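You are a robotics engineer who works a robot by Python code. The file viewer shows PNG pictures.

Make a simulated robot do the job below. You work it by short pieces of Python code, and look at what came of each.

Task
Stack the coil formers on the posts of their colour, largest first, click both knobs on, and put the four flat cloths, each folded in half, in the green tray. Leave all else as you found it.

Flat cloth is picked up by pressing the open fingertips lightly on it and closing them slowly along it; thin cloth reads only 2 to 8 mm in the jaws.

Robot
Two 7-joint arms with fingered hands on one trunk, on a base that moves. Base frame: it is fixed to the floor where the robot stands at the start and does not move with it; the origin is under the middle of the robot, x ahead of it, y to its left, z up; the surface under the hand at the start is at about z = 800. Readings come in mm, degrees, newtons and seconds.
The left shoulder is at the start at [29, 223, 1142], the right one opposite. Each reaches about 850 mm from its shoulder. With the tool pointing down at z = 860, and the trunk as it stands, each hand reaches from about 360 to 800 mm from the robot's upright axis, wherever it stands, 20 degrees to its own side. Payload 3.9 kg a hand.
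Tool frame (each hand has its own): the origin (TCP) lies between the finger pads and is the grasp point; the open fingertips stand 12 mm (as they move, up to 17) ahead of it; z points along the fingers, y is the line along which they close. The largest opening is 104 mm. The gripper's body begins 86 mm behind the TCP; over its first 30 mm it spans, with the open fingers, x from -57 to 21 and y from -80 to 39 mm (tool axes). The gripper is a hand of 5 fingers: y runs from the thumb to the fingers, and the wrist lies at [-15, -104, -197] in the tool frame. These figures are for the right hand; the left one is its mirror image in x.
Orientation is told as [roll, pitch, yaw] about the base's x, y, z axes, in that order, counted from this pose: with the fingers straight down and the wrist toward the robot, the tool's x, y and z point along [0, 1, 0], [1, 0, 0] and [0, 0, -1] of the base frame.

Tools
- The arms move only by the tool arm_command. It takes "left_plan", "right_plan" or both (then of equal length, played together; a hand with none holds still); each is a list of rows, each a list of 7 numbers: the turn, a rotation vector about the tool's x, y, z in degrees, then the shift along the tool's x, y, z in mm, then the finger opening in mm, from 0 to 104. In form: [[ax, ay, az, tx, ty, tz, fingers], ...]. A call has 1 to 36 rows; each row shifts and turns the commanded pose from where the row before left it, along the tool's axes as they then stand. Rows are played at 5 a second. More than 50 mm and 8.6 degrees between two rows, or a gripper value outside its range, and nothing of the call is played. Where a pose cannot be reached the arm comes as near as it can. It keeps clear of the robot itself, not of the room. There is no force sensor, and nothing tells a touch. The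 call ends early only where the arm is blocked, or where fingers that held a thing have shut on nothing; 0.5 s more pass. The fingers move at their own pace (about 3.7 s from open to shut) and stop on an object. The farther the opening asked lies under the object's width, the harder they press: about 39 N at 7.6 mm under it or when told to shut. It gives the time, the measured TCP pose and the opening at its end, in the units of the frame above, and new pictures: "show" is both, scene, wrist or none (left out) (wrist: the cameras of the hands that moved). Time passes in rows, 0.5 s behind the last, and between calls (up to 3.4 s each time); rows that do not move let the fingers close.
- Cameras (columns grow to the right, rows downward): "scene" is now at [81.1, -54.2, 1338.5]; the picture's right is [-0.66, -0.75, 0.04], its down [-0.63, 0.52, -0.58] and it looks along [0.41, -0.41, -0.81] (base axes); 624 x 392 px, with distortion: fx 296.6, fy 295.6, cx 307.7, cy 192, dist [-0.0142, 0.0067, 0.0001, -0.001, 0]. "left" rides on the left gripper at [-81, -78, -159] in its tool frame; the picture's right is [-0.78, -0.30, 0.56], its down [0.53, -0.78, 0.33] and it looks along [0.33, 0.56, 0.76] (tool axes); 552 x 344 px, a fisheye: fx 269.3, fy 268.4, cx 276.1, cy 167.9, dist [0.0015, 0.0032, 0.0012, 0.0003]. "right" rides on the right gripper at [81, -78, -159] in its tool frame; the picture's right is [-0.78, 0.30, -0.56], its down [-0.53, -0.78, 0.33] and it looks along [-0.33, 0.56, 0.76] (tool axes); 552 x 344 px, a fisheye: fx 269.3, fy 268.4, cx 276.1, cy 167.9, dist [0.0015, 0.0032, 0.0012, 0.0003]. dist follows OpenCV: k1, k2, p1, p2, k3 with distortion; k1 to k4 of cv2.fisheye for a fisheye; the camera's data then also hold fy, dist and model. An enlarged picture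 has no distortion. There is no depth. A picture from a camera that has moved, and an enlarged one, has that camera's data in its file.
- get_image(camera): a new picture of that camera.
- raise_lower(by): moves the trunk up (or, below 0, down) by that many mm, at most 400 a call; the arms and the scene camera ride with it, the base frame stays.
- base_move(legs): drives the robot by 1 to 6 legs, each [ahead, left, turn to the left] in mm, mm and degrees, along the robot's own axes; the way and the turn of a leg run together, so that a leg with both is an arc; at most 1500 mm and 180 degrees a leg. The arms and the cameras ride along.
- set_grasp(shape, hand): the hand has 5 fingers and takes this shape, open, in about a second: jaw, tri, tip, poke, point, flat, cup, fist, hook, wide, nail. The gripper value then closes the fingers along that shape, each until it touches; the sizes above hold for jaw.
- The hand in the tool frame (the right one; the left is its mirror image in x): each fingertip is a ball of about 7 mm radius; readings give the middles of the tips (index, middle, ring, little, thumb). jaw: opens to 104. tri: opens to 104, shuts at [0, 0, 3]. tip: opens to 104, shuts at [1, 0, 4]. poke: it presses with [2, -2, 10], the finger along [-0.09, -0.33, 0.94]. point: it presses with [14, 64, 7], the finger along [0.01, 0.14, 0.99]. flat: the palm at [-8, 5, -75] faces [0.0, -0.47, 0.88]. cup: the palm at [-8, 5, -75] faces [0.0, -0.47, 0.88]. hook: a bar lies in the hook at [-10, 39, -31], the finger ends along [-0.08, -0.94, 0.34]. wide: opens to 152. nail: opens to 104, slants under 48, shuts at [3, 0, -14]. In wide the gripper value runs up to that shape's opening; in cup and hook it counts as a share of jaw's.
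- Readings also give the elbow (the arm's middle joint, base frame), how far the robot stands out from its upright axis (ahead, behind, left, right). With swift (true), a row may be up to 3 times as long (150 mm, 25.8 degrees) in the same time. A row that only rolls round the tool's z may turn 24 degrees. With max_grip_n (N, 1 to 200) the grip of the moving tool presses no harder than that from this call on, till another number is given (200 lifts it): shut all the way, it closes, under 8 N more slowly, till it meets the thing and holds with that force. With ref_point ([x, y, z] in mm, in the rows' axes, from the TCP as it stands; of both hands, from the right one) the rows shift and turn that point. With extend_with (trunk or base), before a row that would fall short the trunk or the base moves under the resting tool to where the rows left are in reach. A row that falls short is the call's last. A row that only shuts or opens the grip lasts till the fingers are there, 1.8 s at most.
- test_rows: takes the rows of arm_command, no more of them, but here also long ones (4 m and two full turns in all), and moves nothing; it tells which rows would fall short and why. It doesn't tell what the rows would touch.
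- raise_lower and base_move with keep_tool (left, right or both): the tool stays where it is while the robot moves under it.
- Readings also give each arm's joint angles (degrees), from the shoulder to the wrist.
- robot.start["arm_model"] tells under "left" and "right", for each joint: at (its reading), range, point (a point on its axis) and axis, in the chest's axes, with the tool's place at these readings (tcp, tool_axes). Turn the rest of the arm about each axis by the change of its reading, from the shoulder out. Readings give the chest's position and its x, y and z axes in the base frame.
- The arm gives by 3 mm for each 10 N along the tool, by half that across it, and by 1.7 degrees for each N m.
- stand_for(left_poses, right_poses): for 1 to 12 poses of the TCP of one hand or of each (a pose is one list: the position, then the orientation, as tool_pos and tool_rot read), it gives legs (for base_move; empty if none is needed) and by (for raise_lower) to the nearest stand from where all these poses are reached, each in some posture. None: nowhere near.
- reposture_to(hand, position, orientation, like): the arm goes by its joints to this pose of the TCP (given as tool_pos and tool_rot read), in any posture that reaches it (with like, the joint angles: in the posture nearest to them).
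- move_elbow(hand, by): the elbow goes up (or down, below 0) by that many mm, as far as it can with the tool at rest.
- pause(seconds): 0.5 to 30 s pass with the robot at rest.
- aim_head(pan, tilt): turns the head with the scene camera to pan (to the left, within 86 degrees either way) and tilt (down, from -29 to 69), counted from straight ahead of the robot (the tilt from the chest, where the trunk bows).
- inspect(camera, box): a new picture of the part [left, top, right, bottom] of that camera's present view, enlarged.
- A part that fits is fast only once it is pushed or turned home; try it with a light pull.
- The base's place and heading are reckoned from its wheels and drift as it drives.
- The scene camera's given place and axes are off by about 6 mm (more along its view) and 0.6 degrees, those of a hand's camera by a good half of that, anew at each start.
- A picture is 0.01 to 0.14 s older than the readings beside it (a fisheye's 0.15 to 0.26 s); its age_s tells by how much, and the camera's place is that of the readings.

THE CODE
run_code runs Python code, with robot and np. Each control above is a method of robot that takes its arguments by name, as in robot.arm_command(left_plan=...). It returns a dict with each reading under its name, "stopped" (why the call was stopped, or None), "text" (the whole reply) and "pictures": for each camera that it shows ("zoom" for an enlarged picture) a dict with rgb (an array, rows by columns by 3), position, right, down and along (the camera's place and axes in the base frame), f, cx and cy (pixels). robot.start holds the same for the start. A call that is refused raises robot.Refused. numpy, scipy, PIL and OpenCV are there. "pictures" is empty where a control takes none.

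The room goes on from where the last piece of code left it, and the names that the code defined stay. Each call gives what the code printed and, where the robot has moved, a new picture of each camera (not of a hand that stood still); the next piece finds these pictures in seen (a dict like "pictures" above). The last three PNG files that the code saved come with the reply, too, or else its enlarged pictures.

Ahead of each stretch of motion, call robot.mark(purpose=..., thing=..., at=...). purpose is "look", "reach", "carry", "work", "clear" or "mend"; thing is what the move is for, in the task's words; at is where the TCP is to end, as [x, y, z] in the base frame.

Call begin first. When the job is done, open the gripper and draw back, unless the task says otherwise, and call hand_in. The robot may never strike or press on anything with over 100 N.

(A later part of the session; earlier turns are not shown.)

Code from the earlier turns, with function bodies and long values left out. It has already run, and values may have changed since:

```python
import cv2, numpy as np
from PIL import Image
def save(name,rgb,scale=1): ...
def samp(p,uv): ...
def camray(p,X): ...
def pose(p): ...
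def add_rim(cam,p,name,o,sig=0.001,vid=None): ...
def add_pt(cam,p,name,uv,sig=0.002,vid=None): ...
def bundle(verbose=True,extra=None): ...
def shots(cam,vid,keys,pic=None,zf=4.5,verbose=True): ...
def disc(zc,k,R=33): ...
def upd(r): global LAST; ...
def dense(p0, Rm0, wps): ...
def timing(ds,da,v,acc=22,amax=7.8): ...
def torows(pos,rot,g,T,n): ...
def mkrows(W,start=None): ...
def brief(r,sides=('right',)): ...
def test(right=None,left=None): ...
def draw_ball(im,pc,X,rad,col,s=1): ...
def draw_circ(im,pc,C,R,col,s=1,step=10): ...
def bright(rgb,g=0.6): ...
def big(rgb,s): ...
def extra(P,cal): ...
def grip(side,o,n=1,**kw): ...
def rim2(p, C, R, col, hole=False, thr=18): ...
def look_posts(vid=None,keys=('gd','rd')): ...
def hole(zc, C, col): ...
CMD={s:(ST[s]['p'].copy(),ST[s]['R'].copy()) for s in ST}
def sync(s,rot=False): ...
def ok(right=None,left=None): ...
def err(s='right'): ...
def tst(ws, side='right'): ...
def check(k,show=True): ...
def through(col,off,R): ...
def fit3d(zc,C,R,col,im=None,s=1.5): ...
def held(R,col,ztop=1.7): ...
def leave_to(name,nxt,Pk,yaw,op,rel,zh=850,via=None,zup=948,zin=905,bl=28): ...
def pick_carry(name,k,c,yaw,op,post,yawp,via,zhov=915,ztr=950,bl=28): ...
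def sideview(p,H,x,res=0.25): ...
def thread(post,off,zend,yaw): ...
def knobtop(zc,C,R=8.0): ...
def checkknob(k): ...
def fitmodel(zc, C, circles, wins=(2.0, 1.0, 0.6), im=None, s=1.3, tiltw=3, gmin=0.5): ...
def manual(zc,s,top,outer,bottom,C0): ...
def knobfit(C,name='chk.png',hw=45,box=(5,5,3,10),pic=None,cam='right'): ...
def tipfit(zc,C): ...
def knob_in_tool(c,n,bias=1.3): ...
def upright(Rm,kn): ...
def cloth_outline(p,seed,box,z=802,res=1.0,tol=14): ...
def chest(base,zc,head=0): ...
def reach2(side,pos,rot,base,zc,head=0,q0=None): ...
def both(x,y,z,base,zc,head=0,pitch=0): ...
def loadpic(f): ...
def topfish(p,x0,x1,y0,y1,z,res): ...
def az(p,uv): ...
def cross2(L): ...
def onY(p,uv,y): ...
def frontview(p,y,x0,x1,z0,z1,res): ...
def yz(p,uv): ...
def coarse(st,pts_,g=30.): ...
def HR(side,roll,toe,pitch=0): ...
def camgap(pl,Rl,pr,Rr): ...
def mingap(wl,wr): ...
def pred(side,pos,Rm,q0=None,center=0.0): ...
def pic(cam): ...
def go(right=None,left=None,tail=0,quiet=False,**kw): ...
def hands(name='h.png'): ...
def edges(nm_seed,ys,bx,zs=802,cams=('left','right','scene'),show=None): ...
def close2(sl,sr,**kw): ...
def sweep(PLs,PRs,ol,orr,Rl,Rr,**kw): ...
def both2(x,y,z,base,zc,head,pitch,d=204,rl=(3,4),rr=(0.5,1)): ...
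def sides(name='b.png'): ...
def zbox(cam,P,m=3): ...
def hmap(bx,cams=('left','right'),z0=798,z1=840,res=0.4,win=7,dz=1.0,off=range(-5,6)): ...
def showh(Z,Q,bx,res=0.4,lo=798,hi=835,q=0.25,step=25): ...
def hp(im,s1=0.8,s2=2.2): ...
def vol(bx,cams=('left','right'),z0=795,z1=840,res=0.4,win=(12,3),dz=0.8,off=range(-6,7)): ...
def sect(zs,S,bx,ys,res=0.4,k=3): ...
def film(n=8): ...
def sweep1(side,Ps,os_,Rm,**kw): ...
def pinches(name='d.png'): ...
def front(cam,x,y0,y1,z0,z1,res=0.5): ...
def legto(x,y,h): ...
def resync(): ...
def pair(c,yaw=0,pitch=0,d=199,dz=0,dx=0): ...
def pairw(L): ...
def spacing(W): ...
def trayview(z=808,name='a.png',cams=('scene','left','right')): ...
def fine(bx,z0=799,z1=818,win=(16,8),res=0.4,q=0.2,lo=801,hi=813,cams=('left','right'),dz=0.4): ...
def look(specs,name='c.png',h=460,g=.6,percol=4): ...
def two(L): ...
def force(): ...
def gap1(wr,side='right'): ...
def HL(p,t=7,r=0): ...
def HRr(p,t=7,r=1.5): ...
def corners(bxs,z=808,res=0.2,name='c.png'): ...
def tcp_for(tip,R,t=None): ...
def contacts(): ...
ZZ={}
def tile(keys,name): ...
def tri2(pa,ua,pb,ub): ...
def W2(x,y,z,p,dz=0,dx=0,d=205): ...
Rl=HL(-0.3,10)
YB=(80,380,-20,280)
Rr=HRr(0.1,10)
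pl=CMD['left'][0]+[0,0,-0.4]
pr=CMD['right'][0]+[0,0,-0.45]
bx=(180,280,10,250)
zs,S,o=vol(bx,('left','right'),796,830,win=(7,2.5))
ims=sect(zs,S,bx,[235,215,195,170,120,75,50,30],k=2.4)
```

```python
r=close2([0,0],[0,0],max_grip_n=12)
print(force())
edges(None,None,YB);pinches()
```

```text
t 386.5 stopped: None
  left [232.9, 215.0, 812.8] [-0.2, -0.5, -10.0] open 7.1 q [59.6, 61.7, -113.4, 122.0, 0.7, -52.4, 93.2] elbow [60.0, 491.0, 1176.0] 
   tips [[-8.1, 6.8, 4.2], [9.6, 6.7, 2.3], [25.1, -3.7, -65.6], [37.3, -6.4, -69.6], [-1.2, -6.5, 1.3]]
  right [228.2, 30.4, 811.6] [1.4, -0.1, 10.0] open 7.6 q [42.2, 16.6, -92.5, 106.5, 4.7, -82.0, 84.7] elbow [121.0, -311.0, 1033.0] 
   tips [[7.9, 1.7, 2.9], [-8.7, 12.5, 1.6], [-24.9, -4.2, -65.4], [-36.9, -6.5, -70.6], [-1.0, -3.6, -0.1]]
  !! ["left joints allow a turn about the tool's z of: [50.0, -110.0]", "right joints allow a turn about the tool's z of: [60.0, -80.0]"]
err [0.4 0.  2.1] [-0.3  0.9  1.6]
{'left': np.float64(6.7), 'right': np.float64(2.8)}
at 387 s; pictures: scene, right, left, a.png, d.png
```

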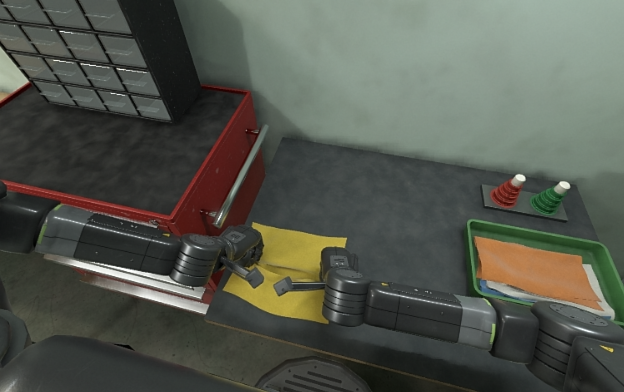

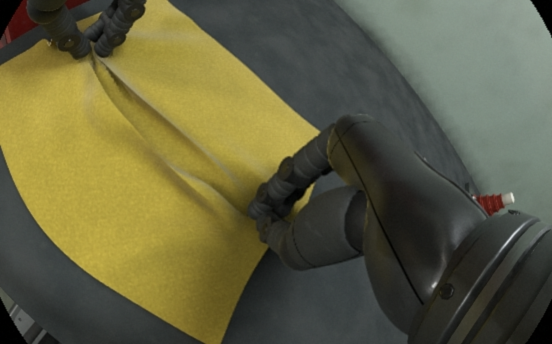

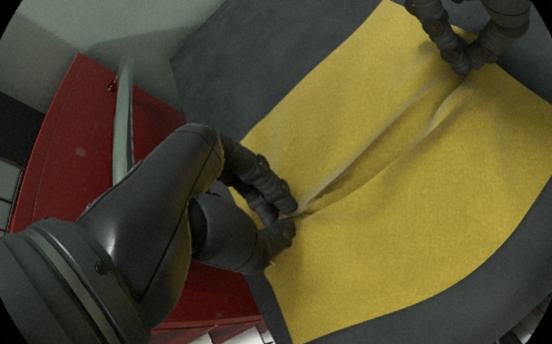

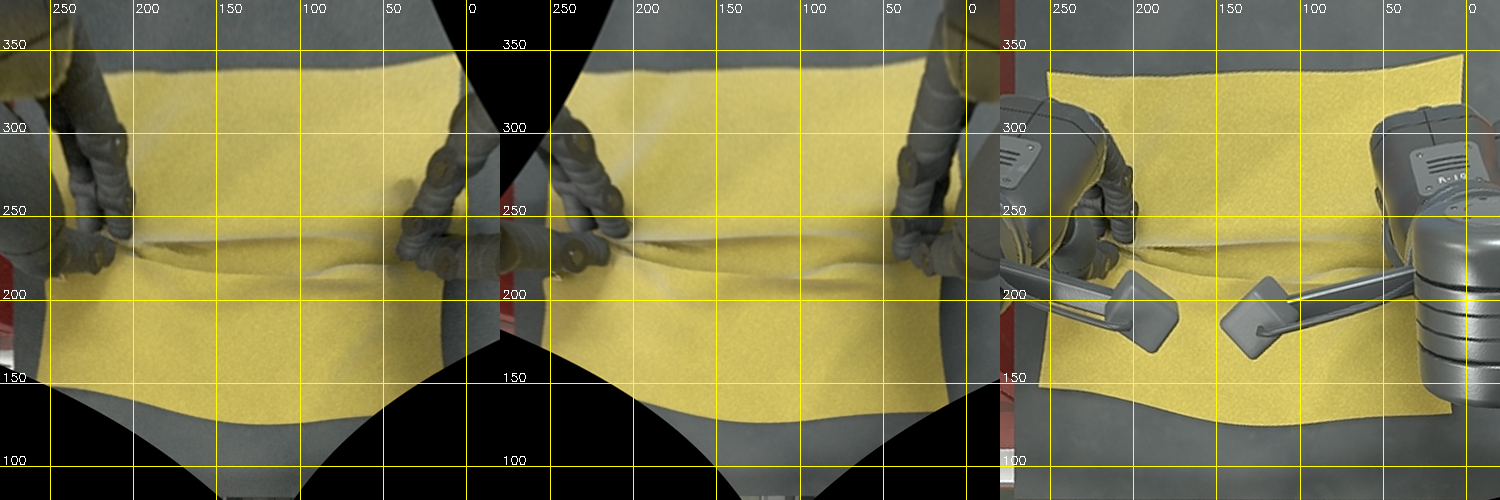

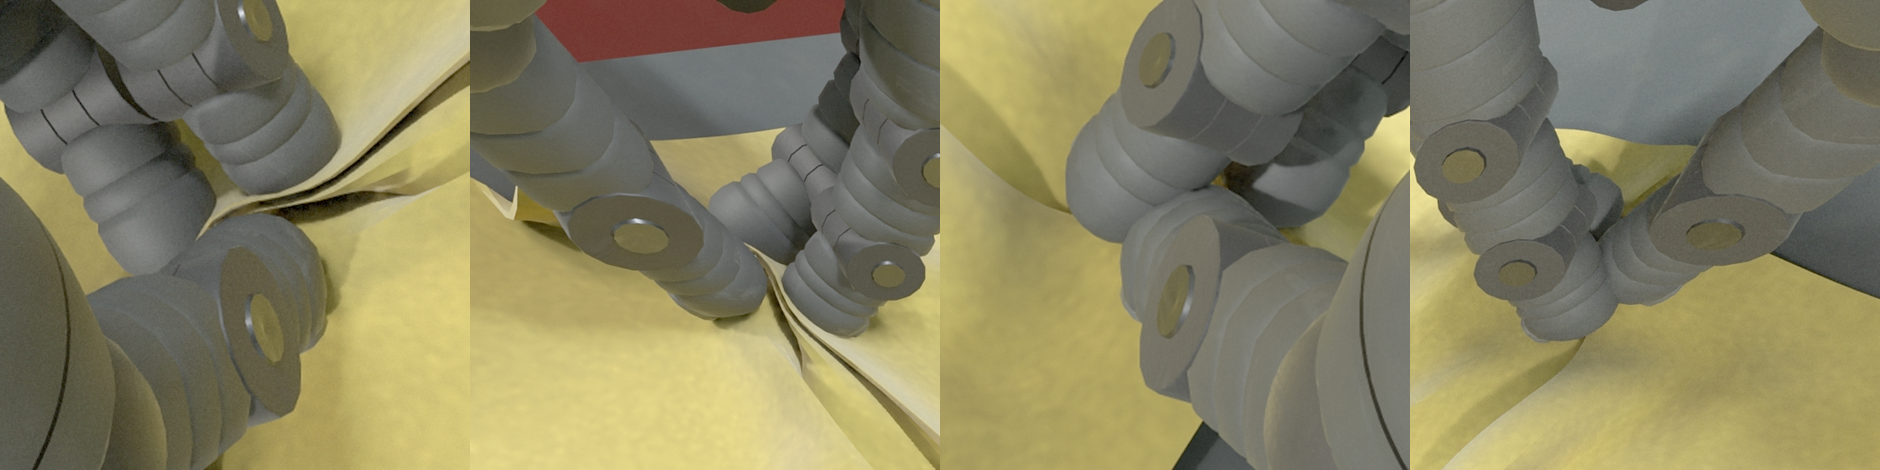

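```python
robot.mark(purpose='mend',thing='yellow cloth',at=[228,33,821])
pl=CMD['left'][0].copy();pr=CMD['right'][0].copy()
PL=[pl+[0,0,z] for z in(3,7,12,18,24,30,35,35)];PR=[pr+[0,0,5],[228.5,31,820]]+[[228.5,33,820]]*6
r=sweep(PL,PR,[0]*8,[0,14,24,34,44,54,64,64],Rl,Rr,max_grip_n=12)
edges(None,None,YB)
look([('right',[232,215,820],45),('left',[228,28,808],45)],h=700,percol=2,g=.9)
```

```text
t 388.9 stopped: None
  left [232.3, 215.7, 846.4] [-0.1, -0.3, -10.0] open 3.6 q [63.1, 64.9, -112.2, 127.5, 5.9, -54.5, 89.0] elbow [52.0, 500.0, 1193.0] 
   tips [[-9.1, 6.2, 3.4], [8.3, 4.7, 2.8], [25.1, -3.7, -65.6], [37.3, -6.4, -69.6], [-1.2, -6.5, 1.3]]
  right [228.7, 32.5, 820.0] [1.3, -0.1, 10.0] open 61.1 q [42.6, 16.3, -91.9, 107.5, 5.3, -83.5, 84.2] elbow [123.0, -309.0, 1034.0] 
   tips [[8.9, 38.2, 4.4], [-8.2, 39.1, 4.0], [-24.4, -6.6, -56.5], [-36.5, -7.2, -61.7], [0.0, -38.8, 2.5]]
  !! ["left joints allow a turn about the tool's z of: [50.0, -100.0]", "right joints allow a turn about the tool's z of: [50.0, -80.0]"]
err [-0.2  0.7  0.7] [ 0.2 -0.5  0. ]
at 389 s; pictures: scene, right, left, a.png, c.png
```

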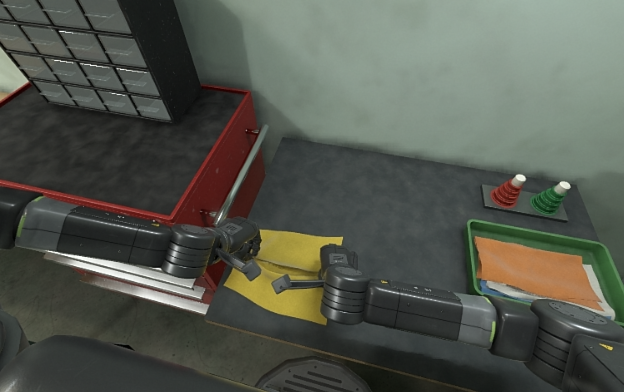

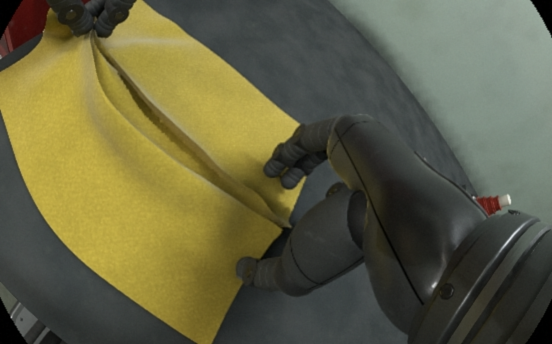

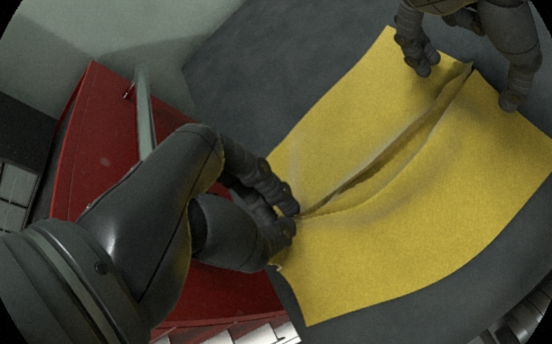

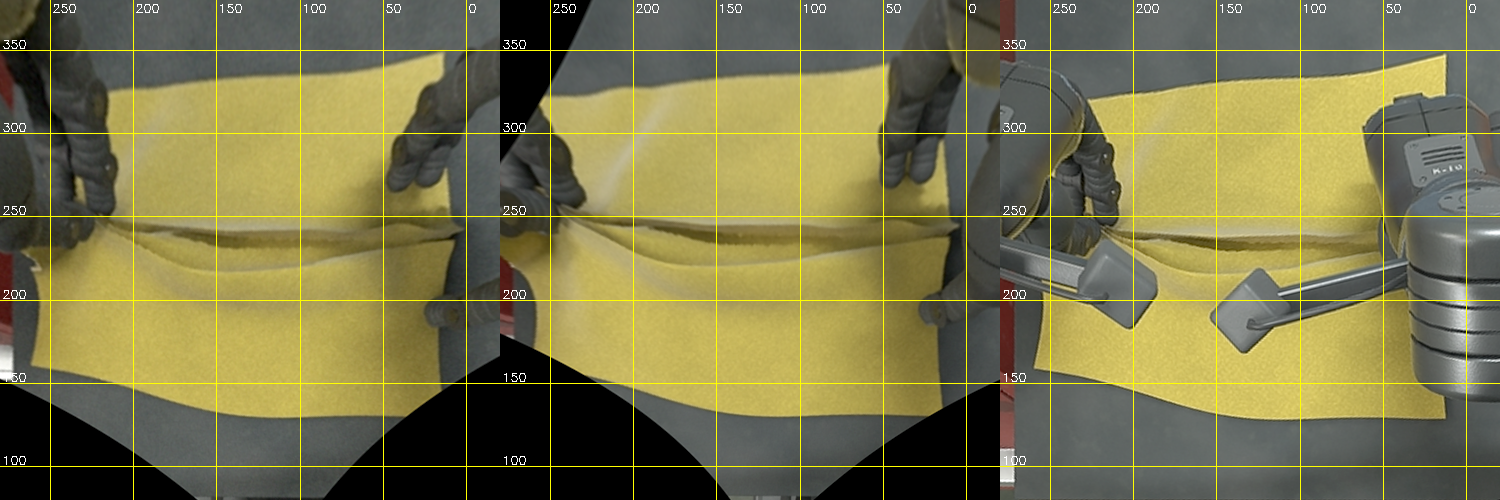

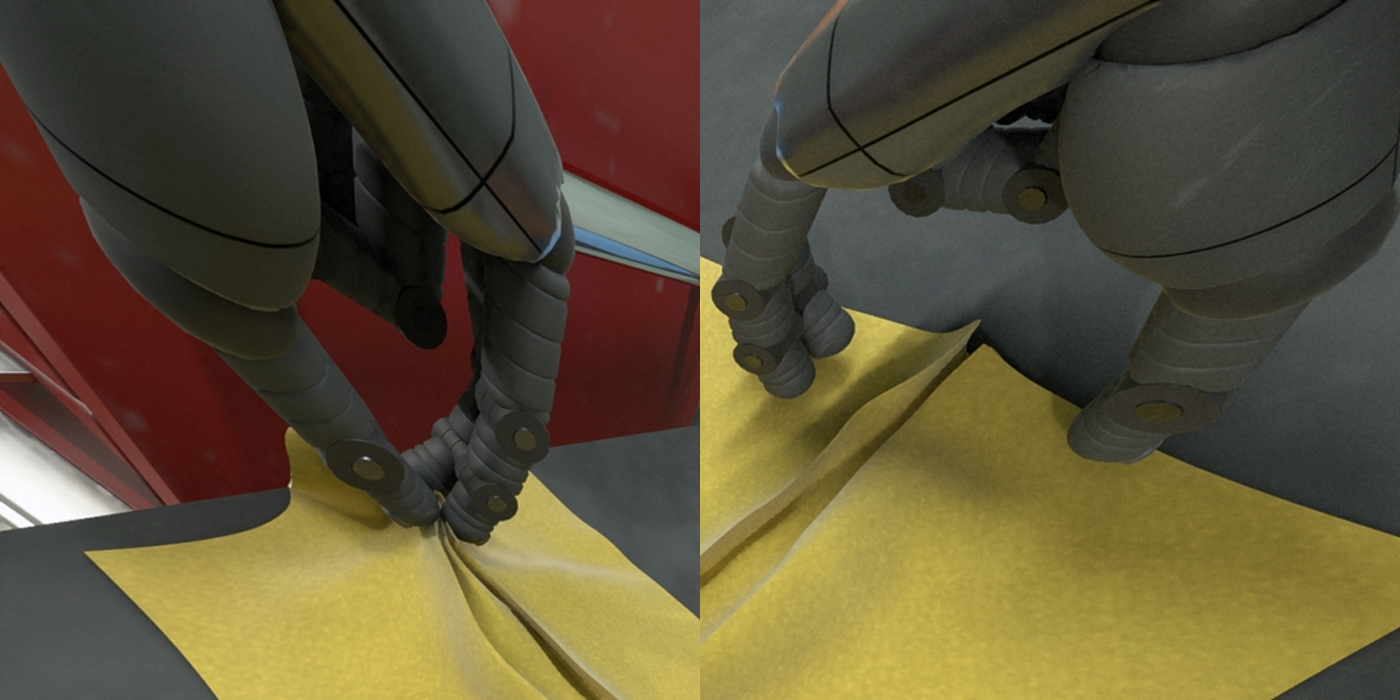

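```python
bx=(180,280,10,200)
zs,S,o=vol(bx,('left','right'),796,840,win=(7,2.5));print(o)
ims=sect(zs,S,bx,[170,130,100,75,60,48,38,26],k=2.4)
save('a.png',np.vstack([np.hstack(ims[i:i+4]) for i in range(0,8,4)]))
ZZ['a']=zbox('left',[[205,0,800],[260,70,825],[205,70,800],[260,0,825]]);ZZ['b']=zbox('right',[[205,0,800],[260,70,825],[205,70,800],[260,0,825]])
tile(['a','b'],'b.png');Image.open('b.png').resize((1656,828),Image.LANCZOS).save('b.png')
```

```text
2
a x0 0
b x0 552
at 389 s; pictures: a.png, b.png
```

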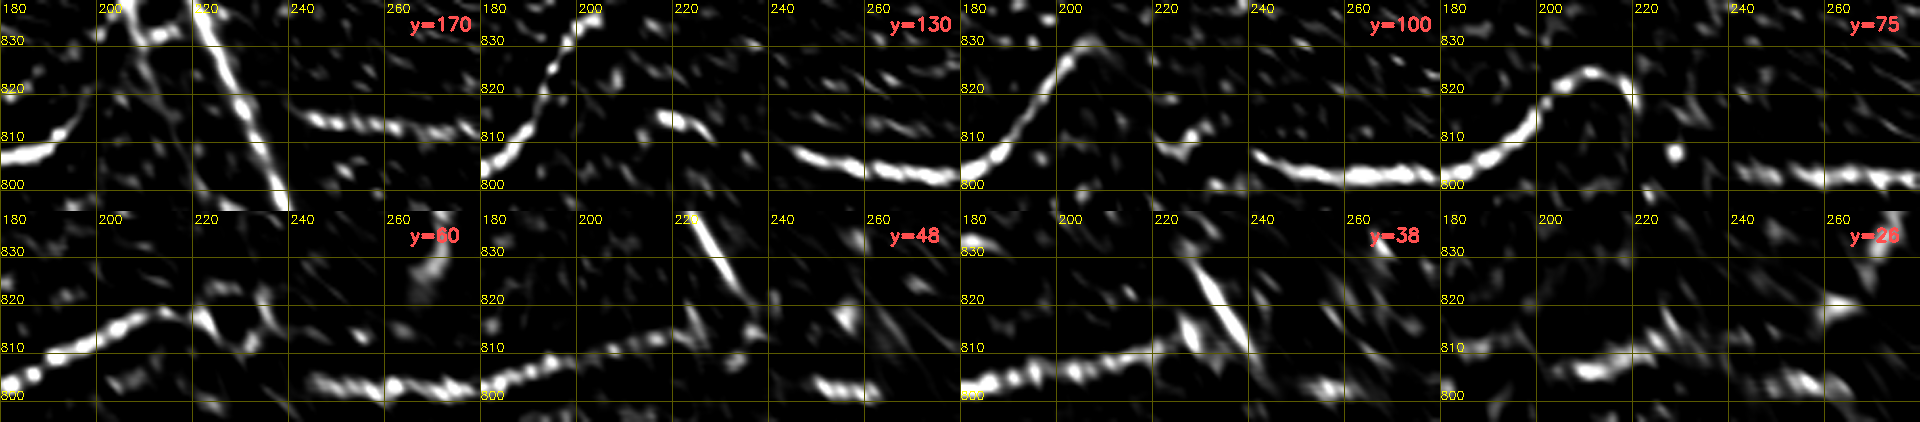

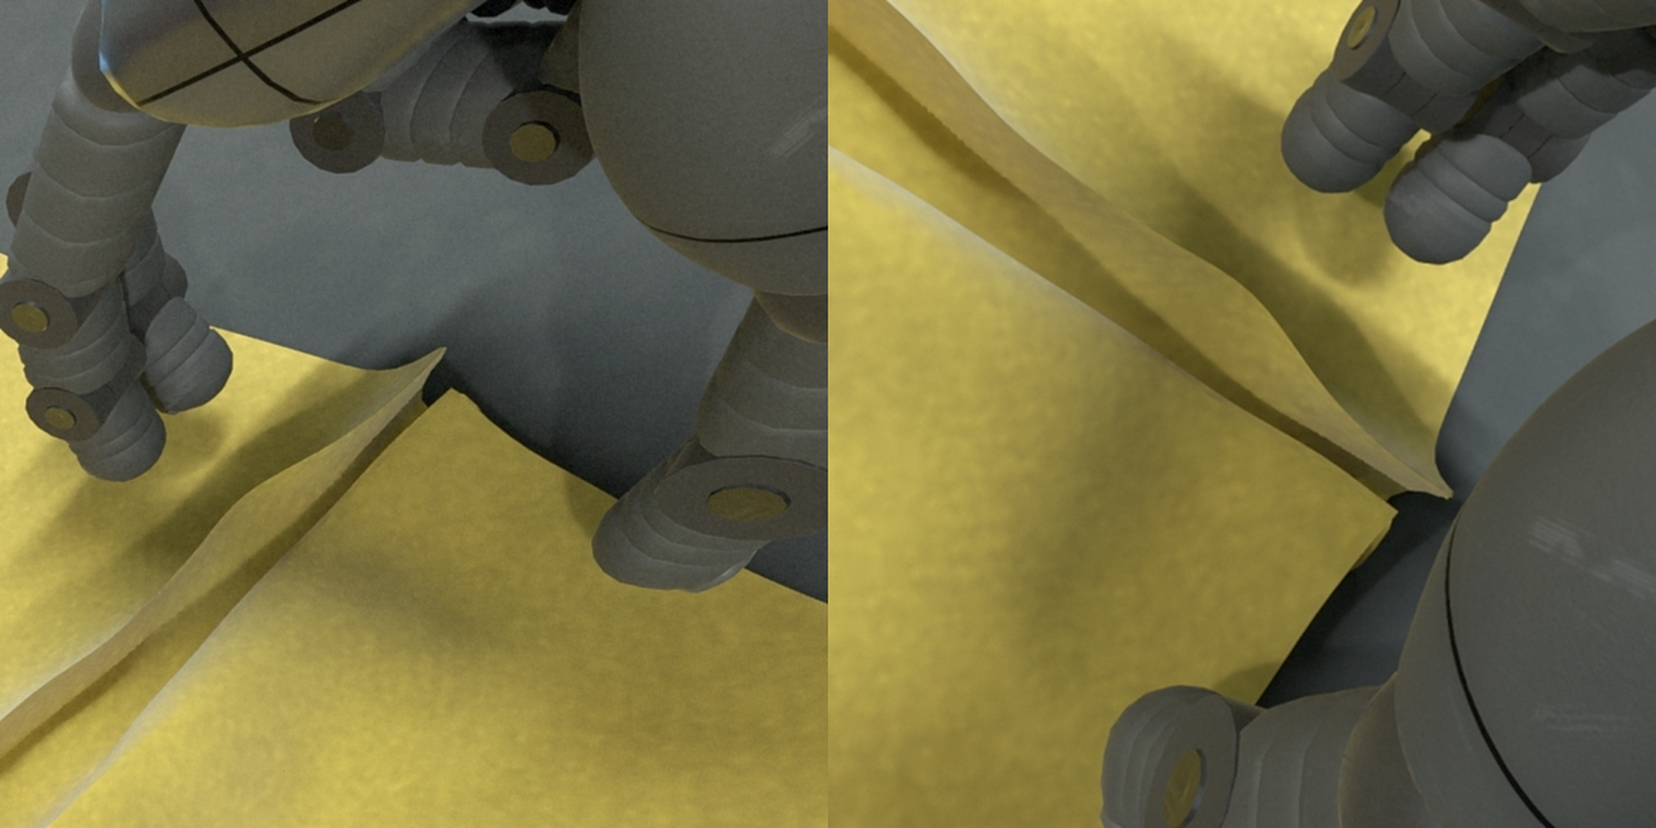

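```python
robot.mark(purpose='reach',thing='yellow cloth',at=[234,38,812])
Rr=HRr(0.0,11)
PR=[[231,35,820],[233.5,37,820],[234.5,38,819],[234.5,38,816.5],[234.5,38,813.5],[234.5,38,811.2],[234.5,38,811.2]]
print(camgap(*CMD['left'],np.array(PR[-1]),Rr))
r=sweep1('right',PR,[54,46,40,36,36,36,0],Rr,max_grip_n=12)
print(force())
edges(None,None,YB);pinches()
```

```text
55.78339272744713
t 391.2 stopped: None
  right [235.0, 37.9, 811.4] [1.3, -0.5, 11.0] open 20.2 q [42.4, 15.6, -92.1, 104.9, 4.7, -81.0, 83.4] elbow [122.0, -305.0, 1032.0] 
   tips [[6.7, 10.7, 1.9], [-8.8, 12.4, 1.0], [-25.6, -7.1, -62.1], [-36.0, -7.8, -68.4], [0.9, -4.8, -0.9]]
  !! ["right joints allow a turn about the tool's z of: [60.0, -80.0]"]
err [ 0.5 -0.1  0.2]
{'left': np.float64(1.0), 'right': np.float64(-1.7)}
at 392 s; pictures: scene, right, a.png, d.png
```

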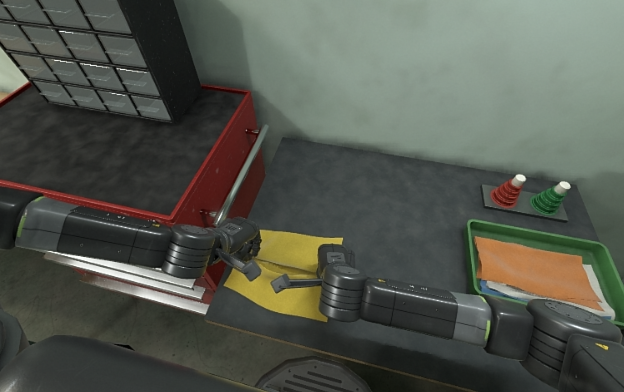

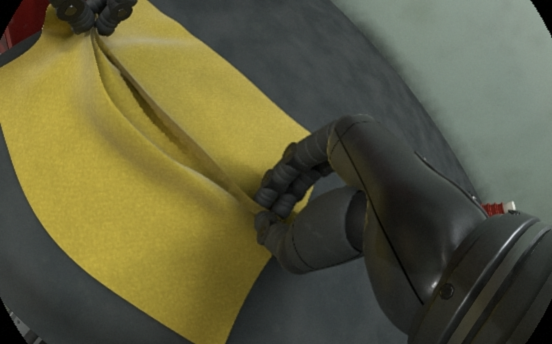

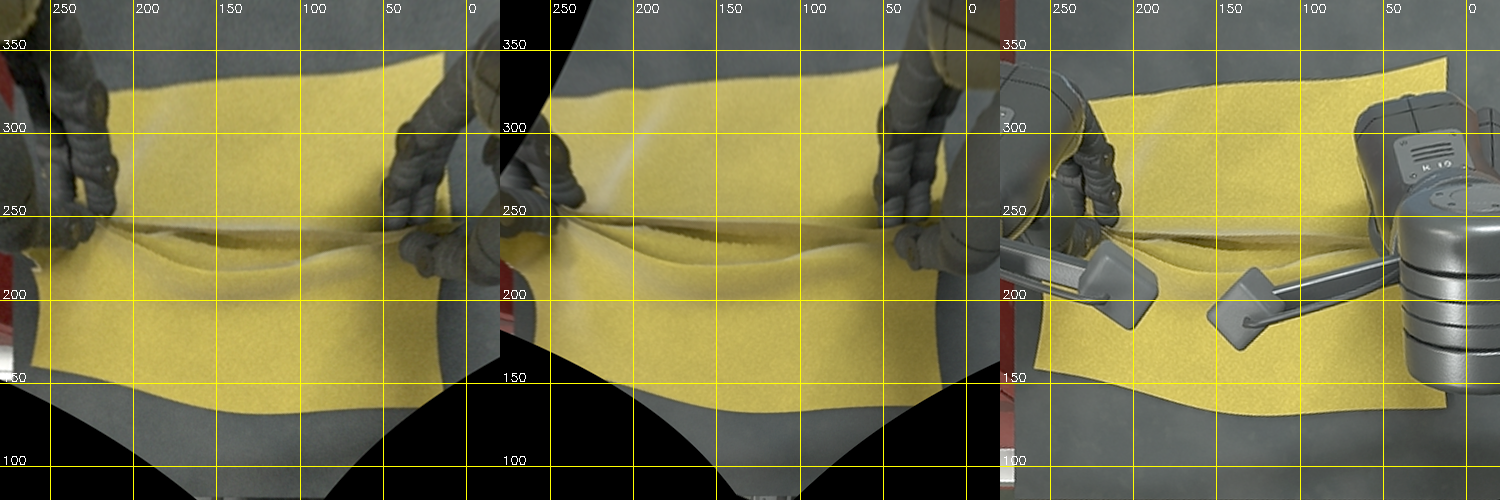

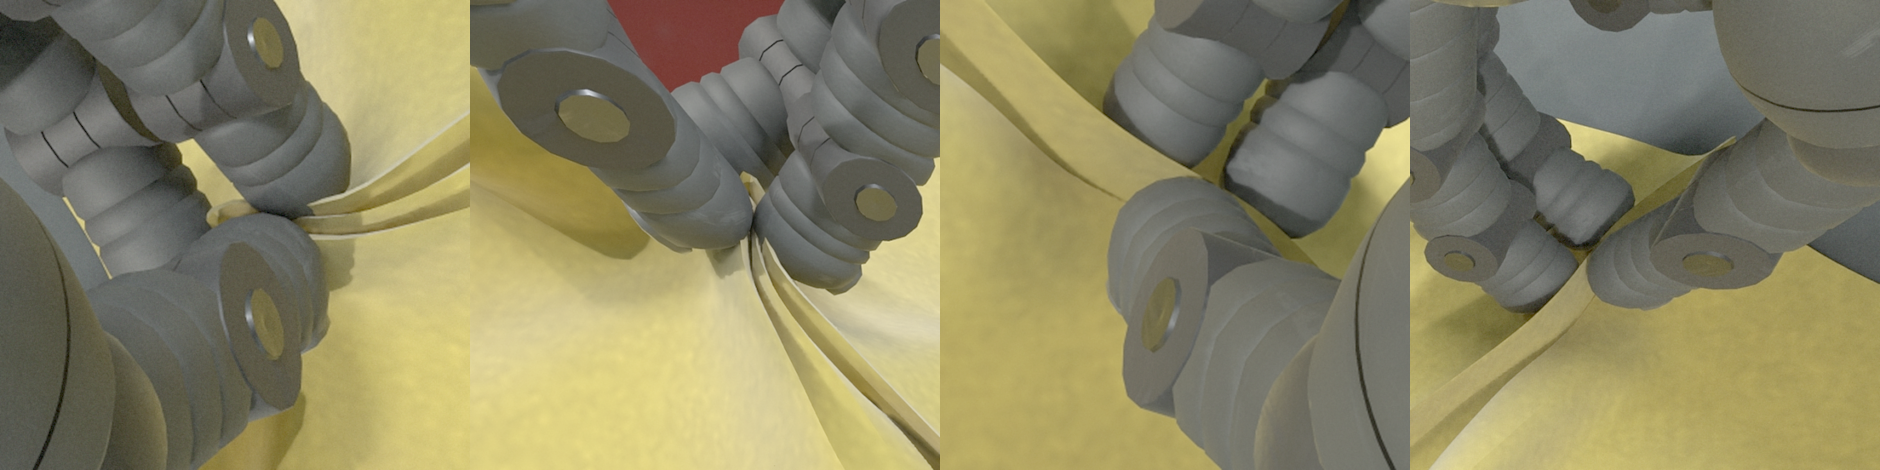

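```python
r=grip('right',0,3,max_grip_n=12)
print(force())
pinches()
look([('left',[235,38,812],24),('right',[235,38,812],24),('scene',[235,25,812],35)],h=620,percol=3,g=.9)
```

```text
t 393.1 stopped: None
  right [235.3, 37.8, 811.6] [1.3, -0.6, 11.0] open 9.0 q [42.4, 15.6, -92.1, 105.0, 4.6, -81.0, 83.4] elbow [122.0, -305.0, 1032.0] 
   tips [[9.1, 9.5, 3.0], [-9.4, 9.2, 2.9], [-25.1, -5.1, -64.8], [-37.1, -5.8, -69.6], [2.6, -4.8, 0.4]]
  !! ["right joints allow a turn about the tool's z of: [60.0, -80.0]"]
{'left': np.float64(1.3), 'right': np.float64(-1.0)}
at 393 s; pictures: scene, right, d.png, c.png
```

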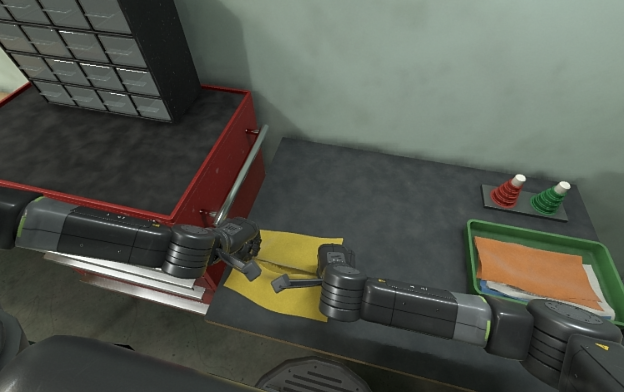

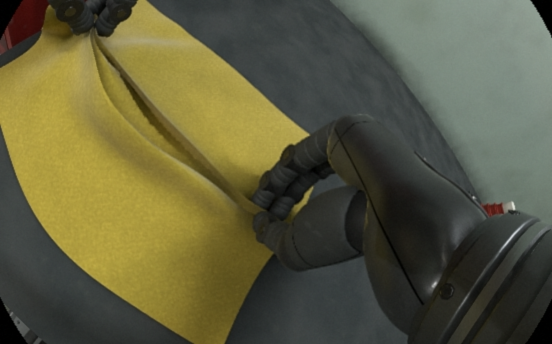

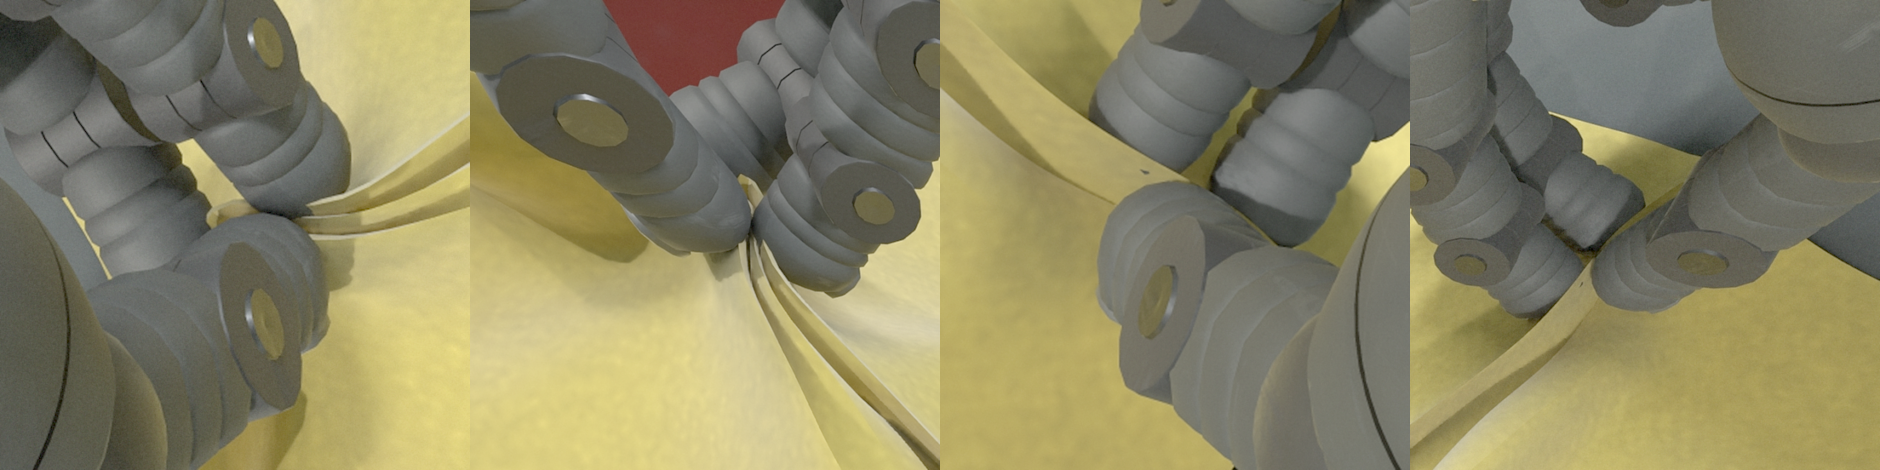

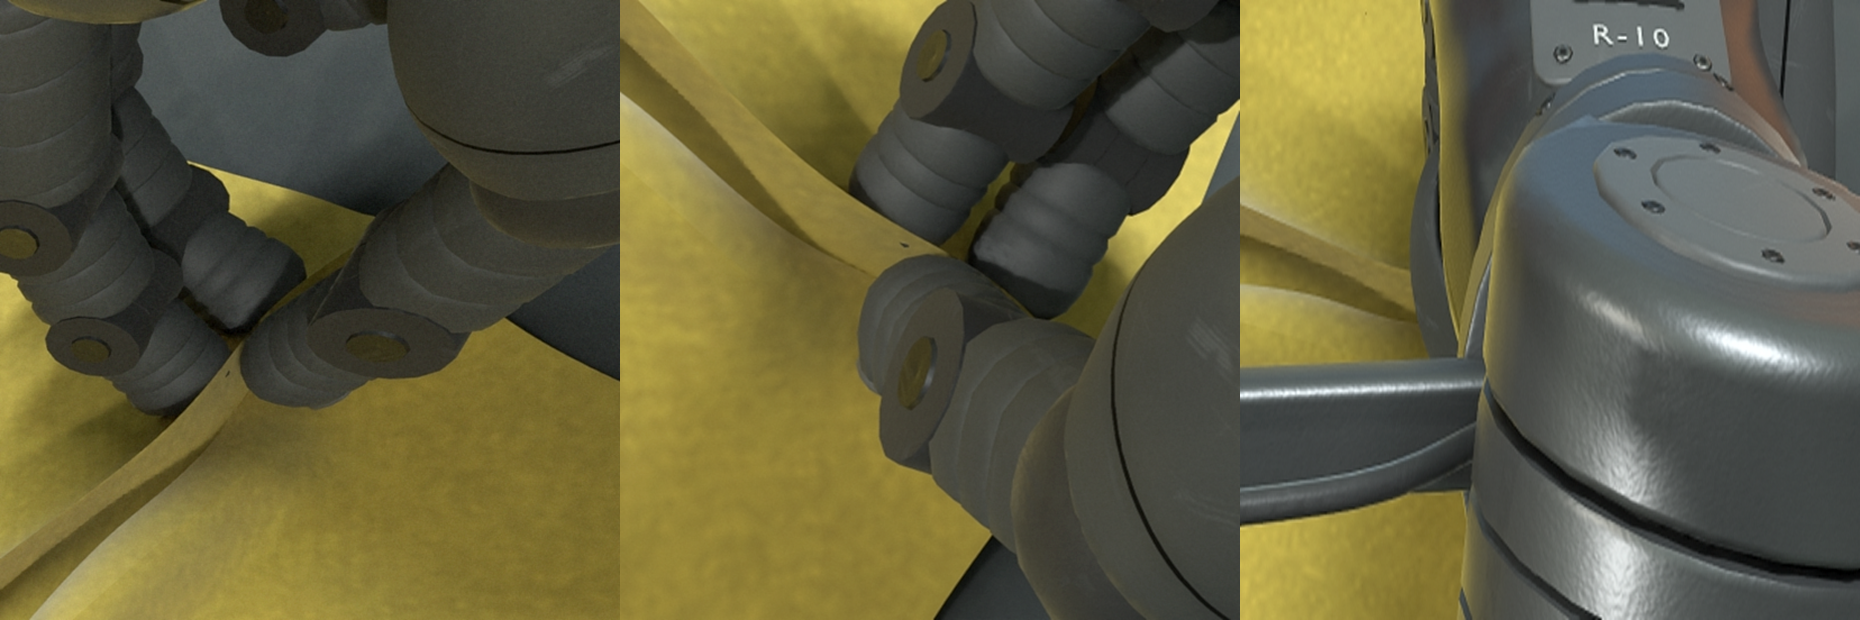

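```python
robot.mark(purpose='carry',thing='yellow cloth',at=[262,-25,965])
pl=CMD['left'][0].copy();pr=CMD['right'][0].copy()
wl=[(pl+[0,0,4],HL(0,11),0,7,10),(np.array([233,215,872.]),HL(1,12),0,12,15),(np.array([238,205,925.]),HL(3,12),0,16,30),(np.array([258,156,965.]),HL(5,12),0,20,0)]
wr=[(pr+[0,-2,22],HRr(0,11.5),0,7,10),(np.array([234,34.5,868.]),HRr(1,12),0,12,15),(np.array([239,24.5,925.]),HRr(3,12),0,16,30),(np.array([259,-24.5,965.]),HRr(5,12),0,20,0)]
print(mingap(wl,wr))
if ok(left=wl,right=wr): r=go(left=wl,right=wr,max_grip_n=13)
pinches()
save('a.png',front('scene',252,-75,220,800,1000,0.35))
```

```text
52.410690039131055
right err [ 0.1 -0.6 -0.5] left err [-0.5 -0.2  0.3] rows 14 t 396.4 stopped: None
  right [259.1, -25.1, 964.5] [2.3, 4.6, 12.1] open 5.5 q [55.4, 25.7, -75.6, 124.1, 31.4, -94.5, 73.3] elbow [158.0, -361.0, 1101.0] 
   tips [[7.6, 7.4, 3.2], [-9.8, 4.7, 1.9], [-25.1, -5.1, -64.8], [-37.1, -5.8, -69.6], [2.0, -4.9, 1.5]]
  left [257.5, 155.8, 965.3] [-1.2, 4.7, -12.2] open 1.7 q [84.7, 58.0, -107.1, 134.8, 40.1, -66.2, 78.8] elbow [105.0, 478.0, 1246.0] 
   tips [[-8.2, 5.9, 3.4], [8.1, 3.8, 3.3], [25.1, -3.7, -65.6], [37.3, -6.4, -69.6], [0.0, -6.1, 0.8]]
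  !! ["left joints allow a turn about the tool's z of: [230.0, -100.0]", "right joints allow a turn about the tool's z of: [90.0, -240.0]"]
at 398 s; pictures: scene, right, left, d.png, a.png
```

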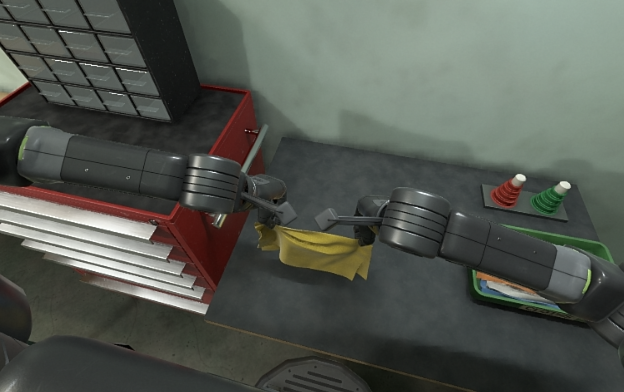

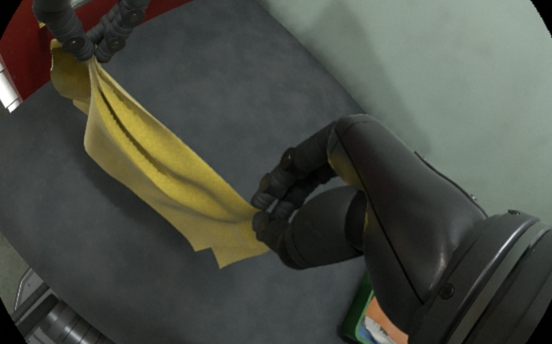

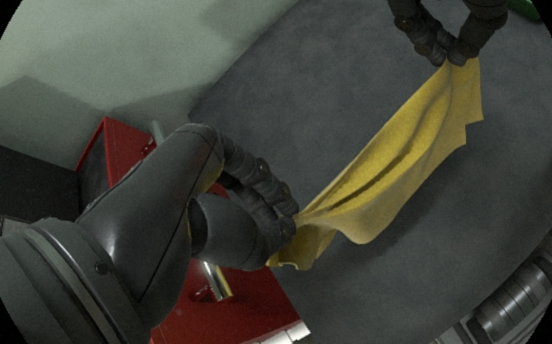

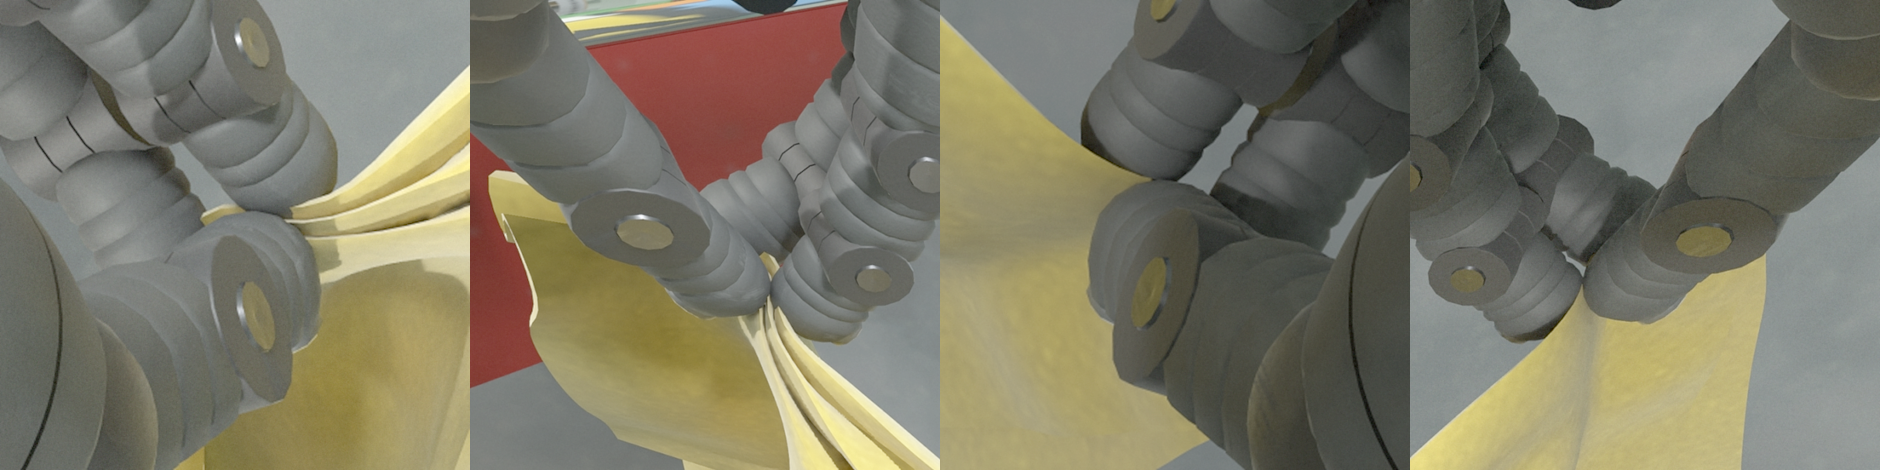

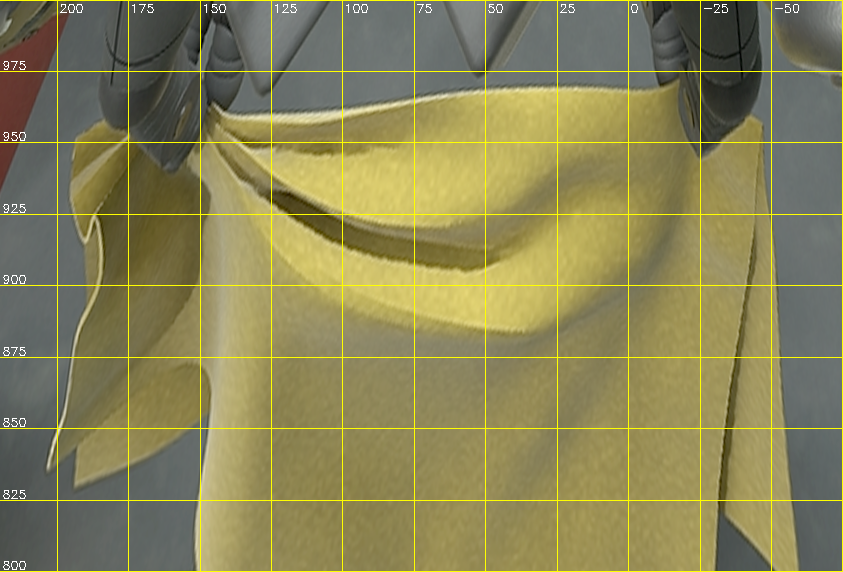

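```python
ZZ['s']=zbox('scene',[[230,-70,800],[290,215,980],[230,215,800],[290,-70,980]])
ZZ['r']=zbox('right',[[215,-70,820],[290,215,980],[215,215,820],[290,-70,980]])
ZZ['l']=zbox('left',[[215,-70,820],[290,215,980],[215,215,820],[290,-70,980]])
save('a.png',bright(ZZ['s']['rgb'],.9),2.5)
tile(['l','r'],'b.png');im=Image.open('b.png');im.resize((int(im.width*1.75),int(im.height*1.75)),Image.LANCZOS).save('b.png')
```

```text
l x0 0
r x0 552
at 398 s; pictures: a.png, b.png
```

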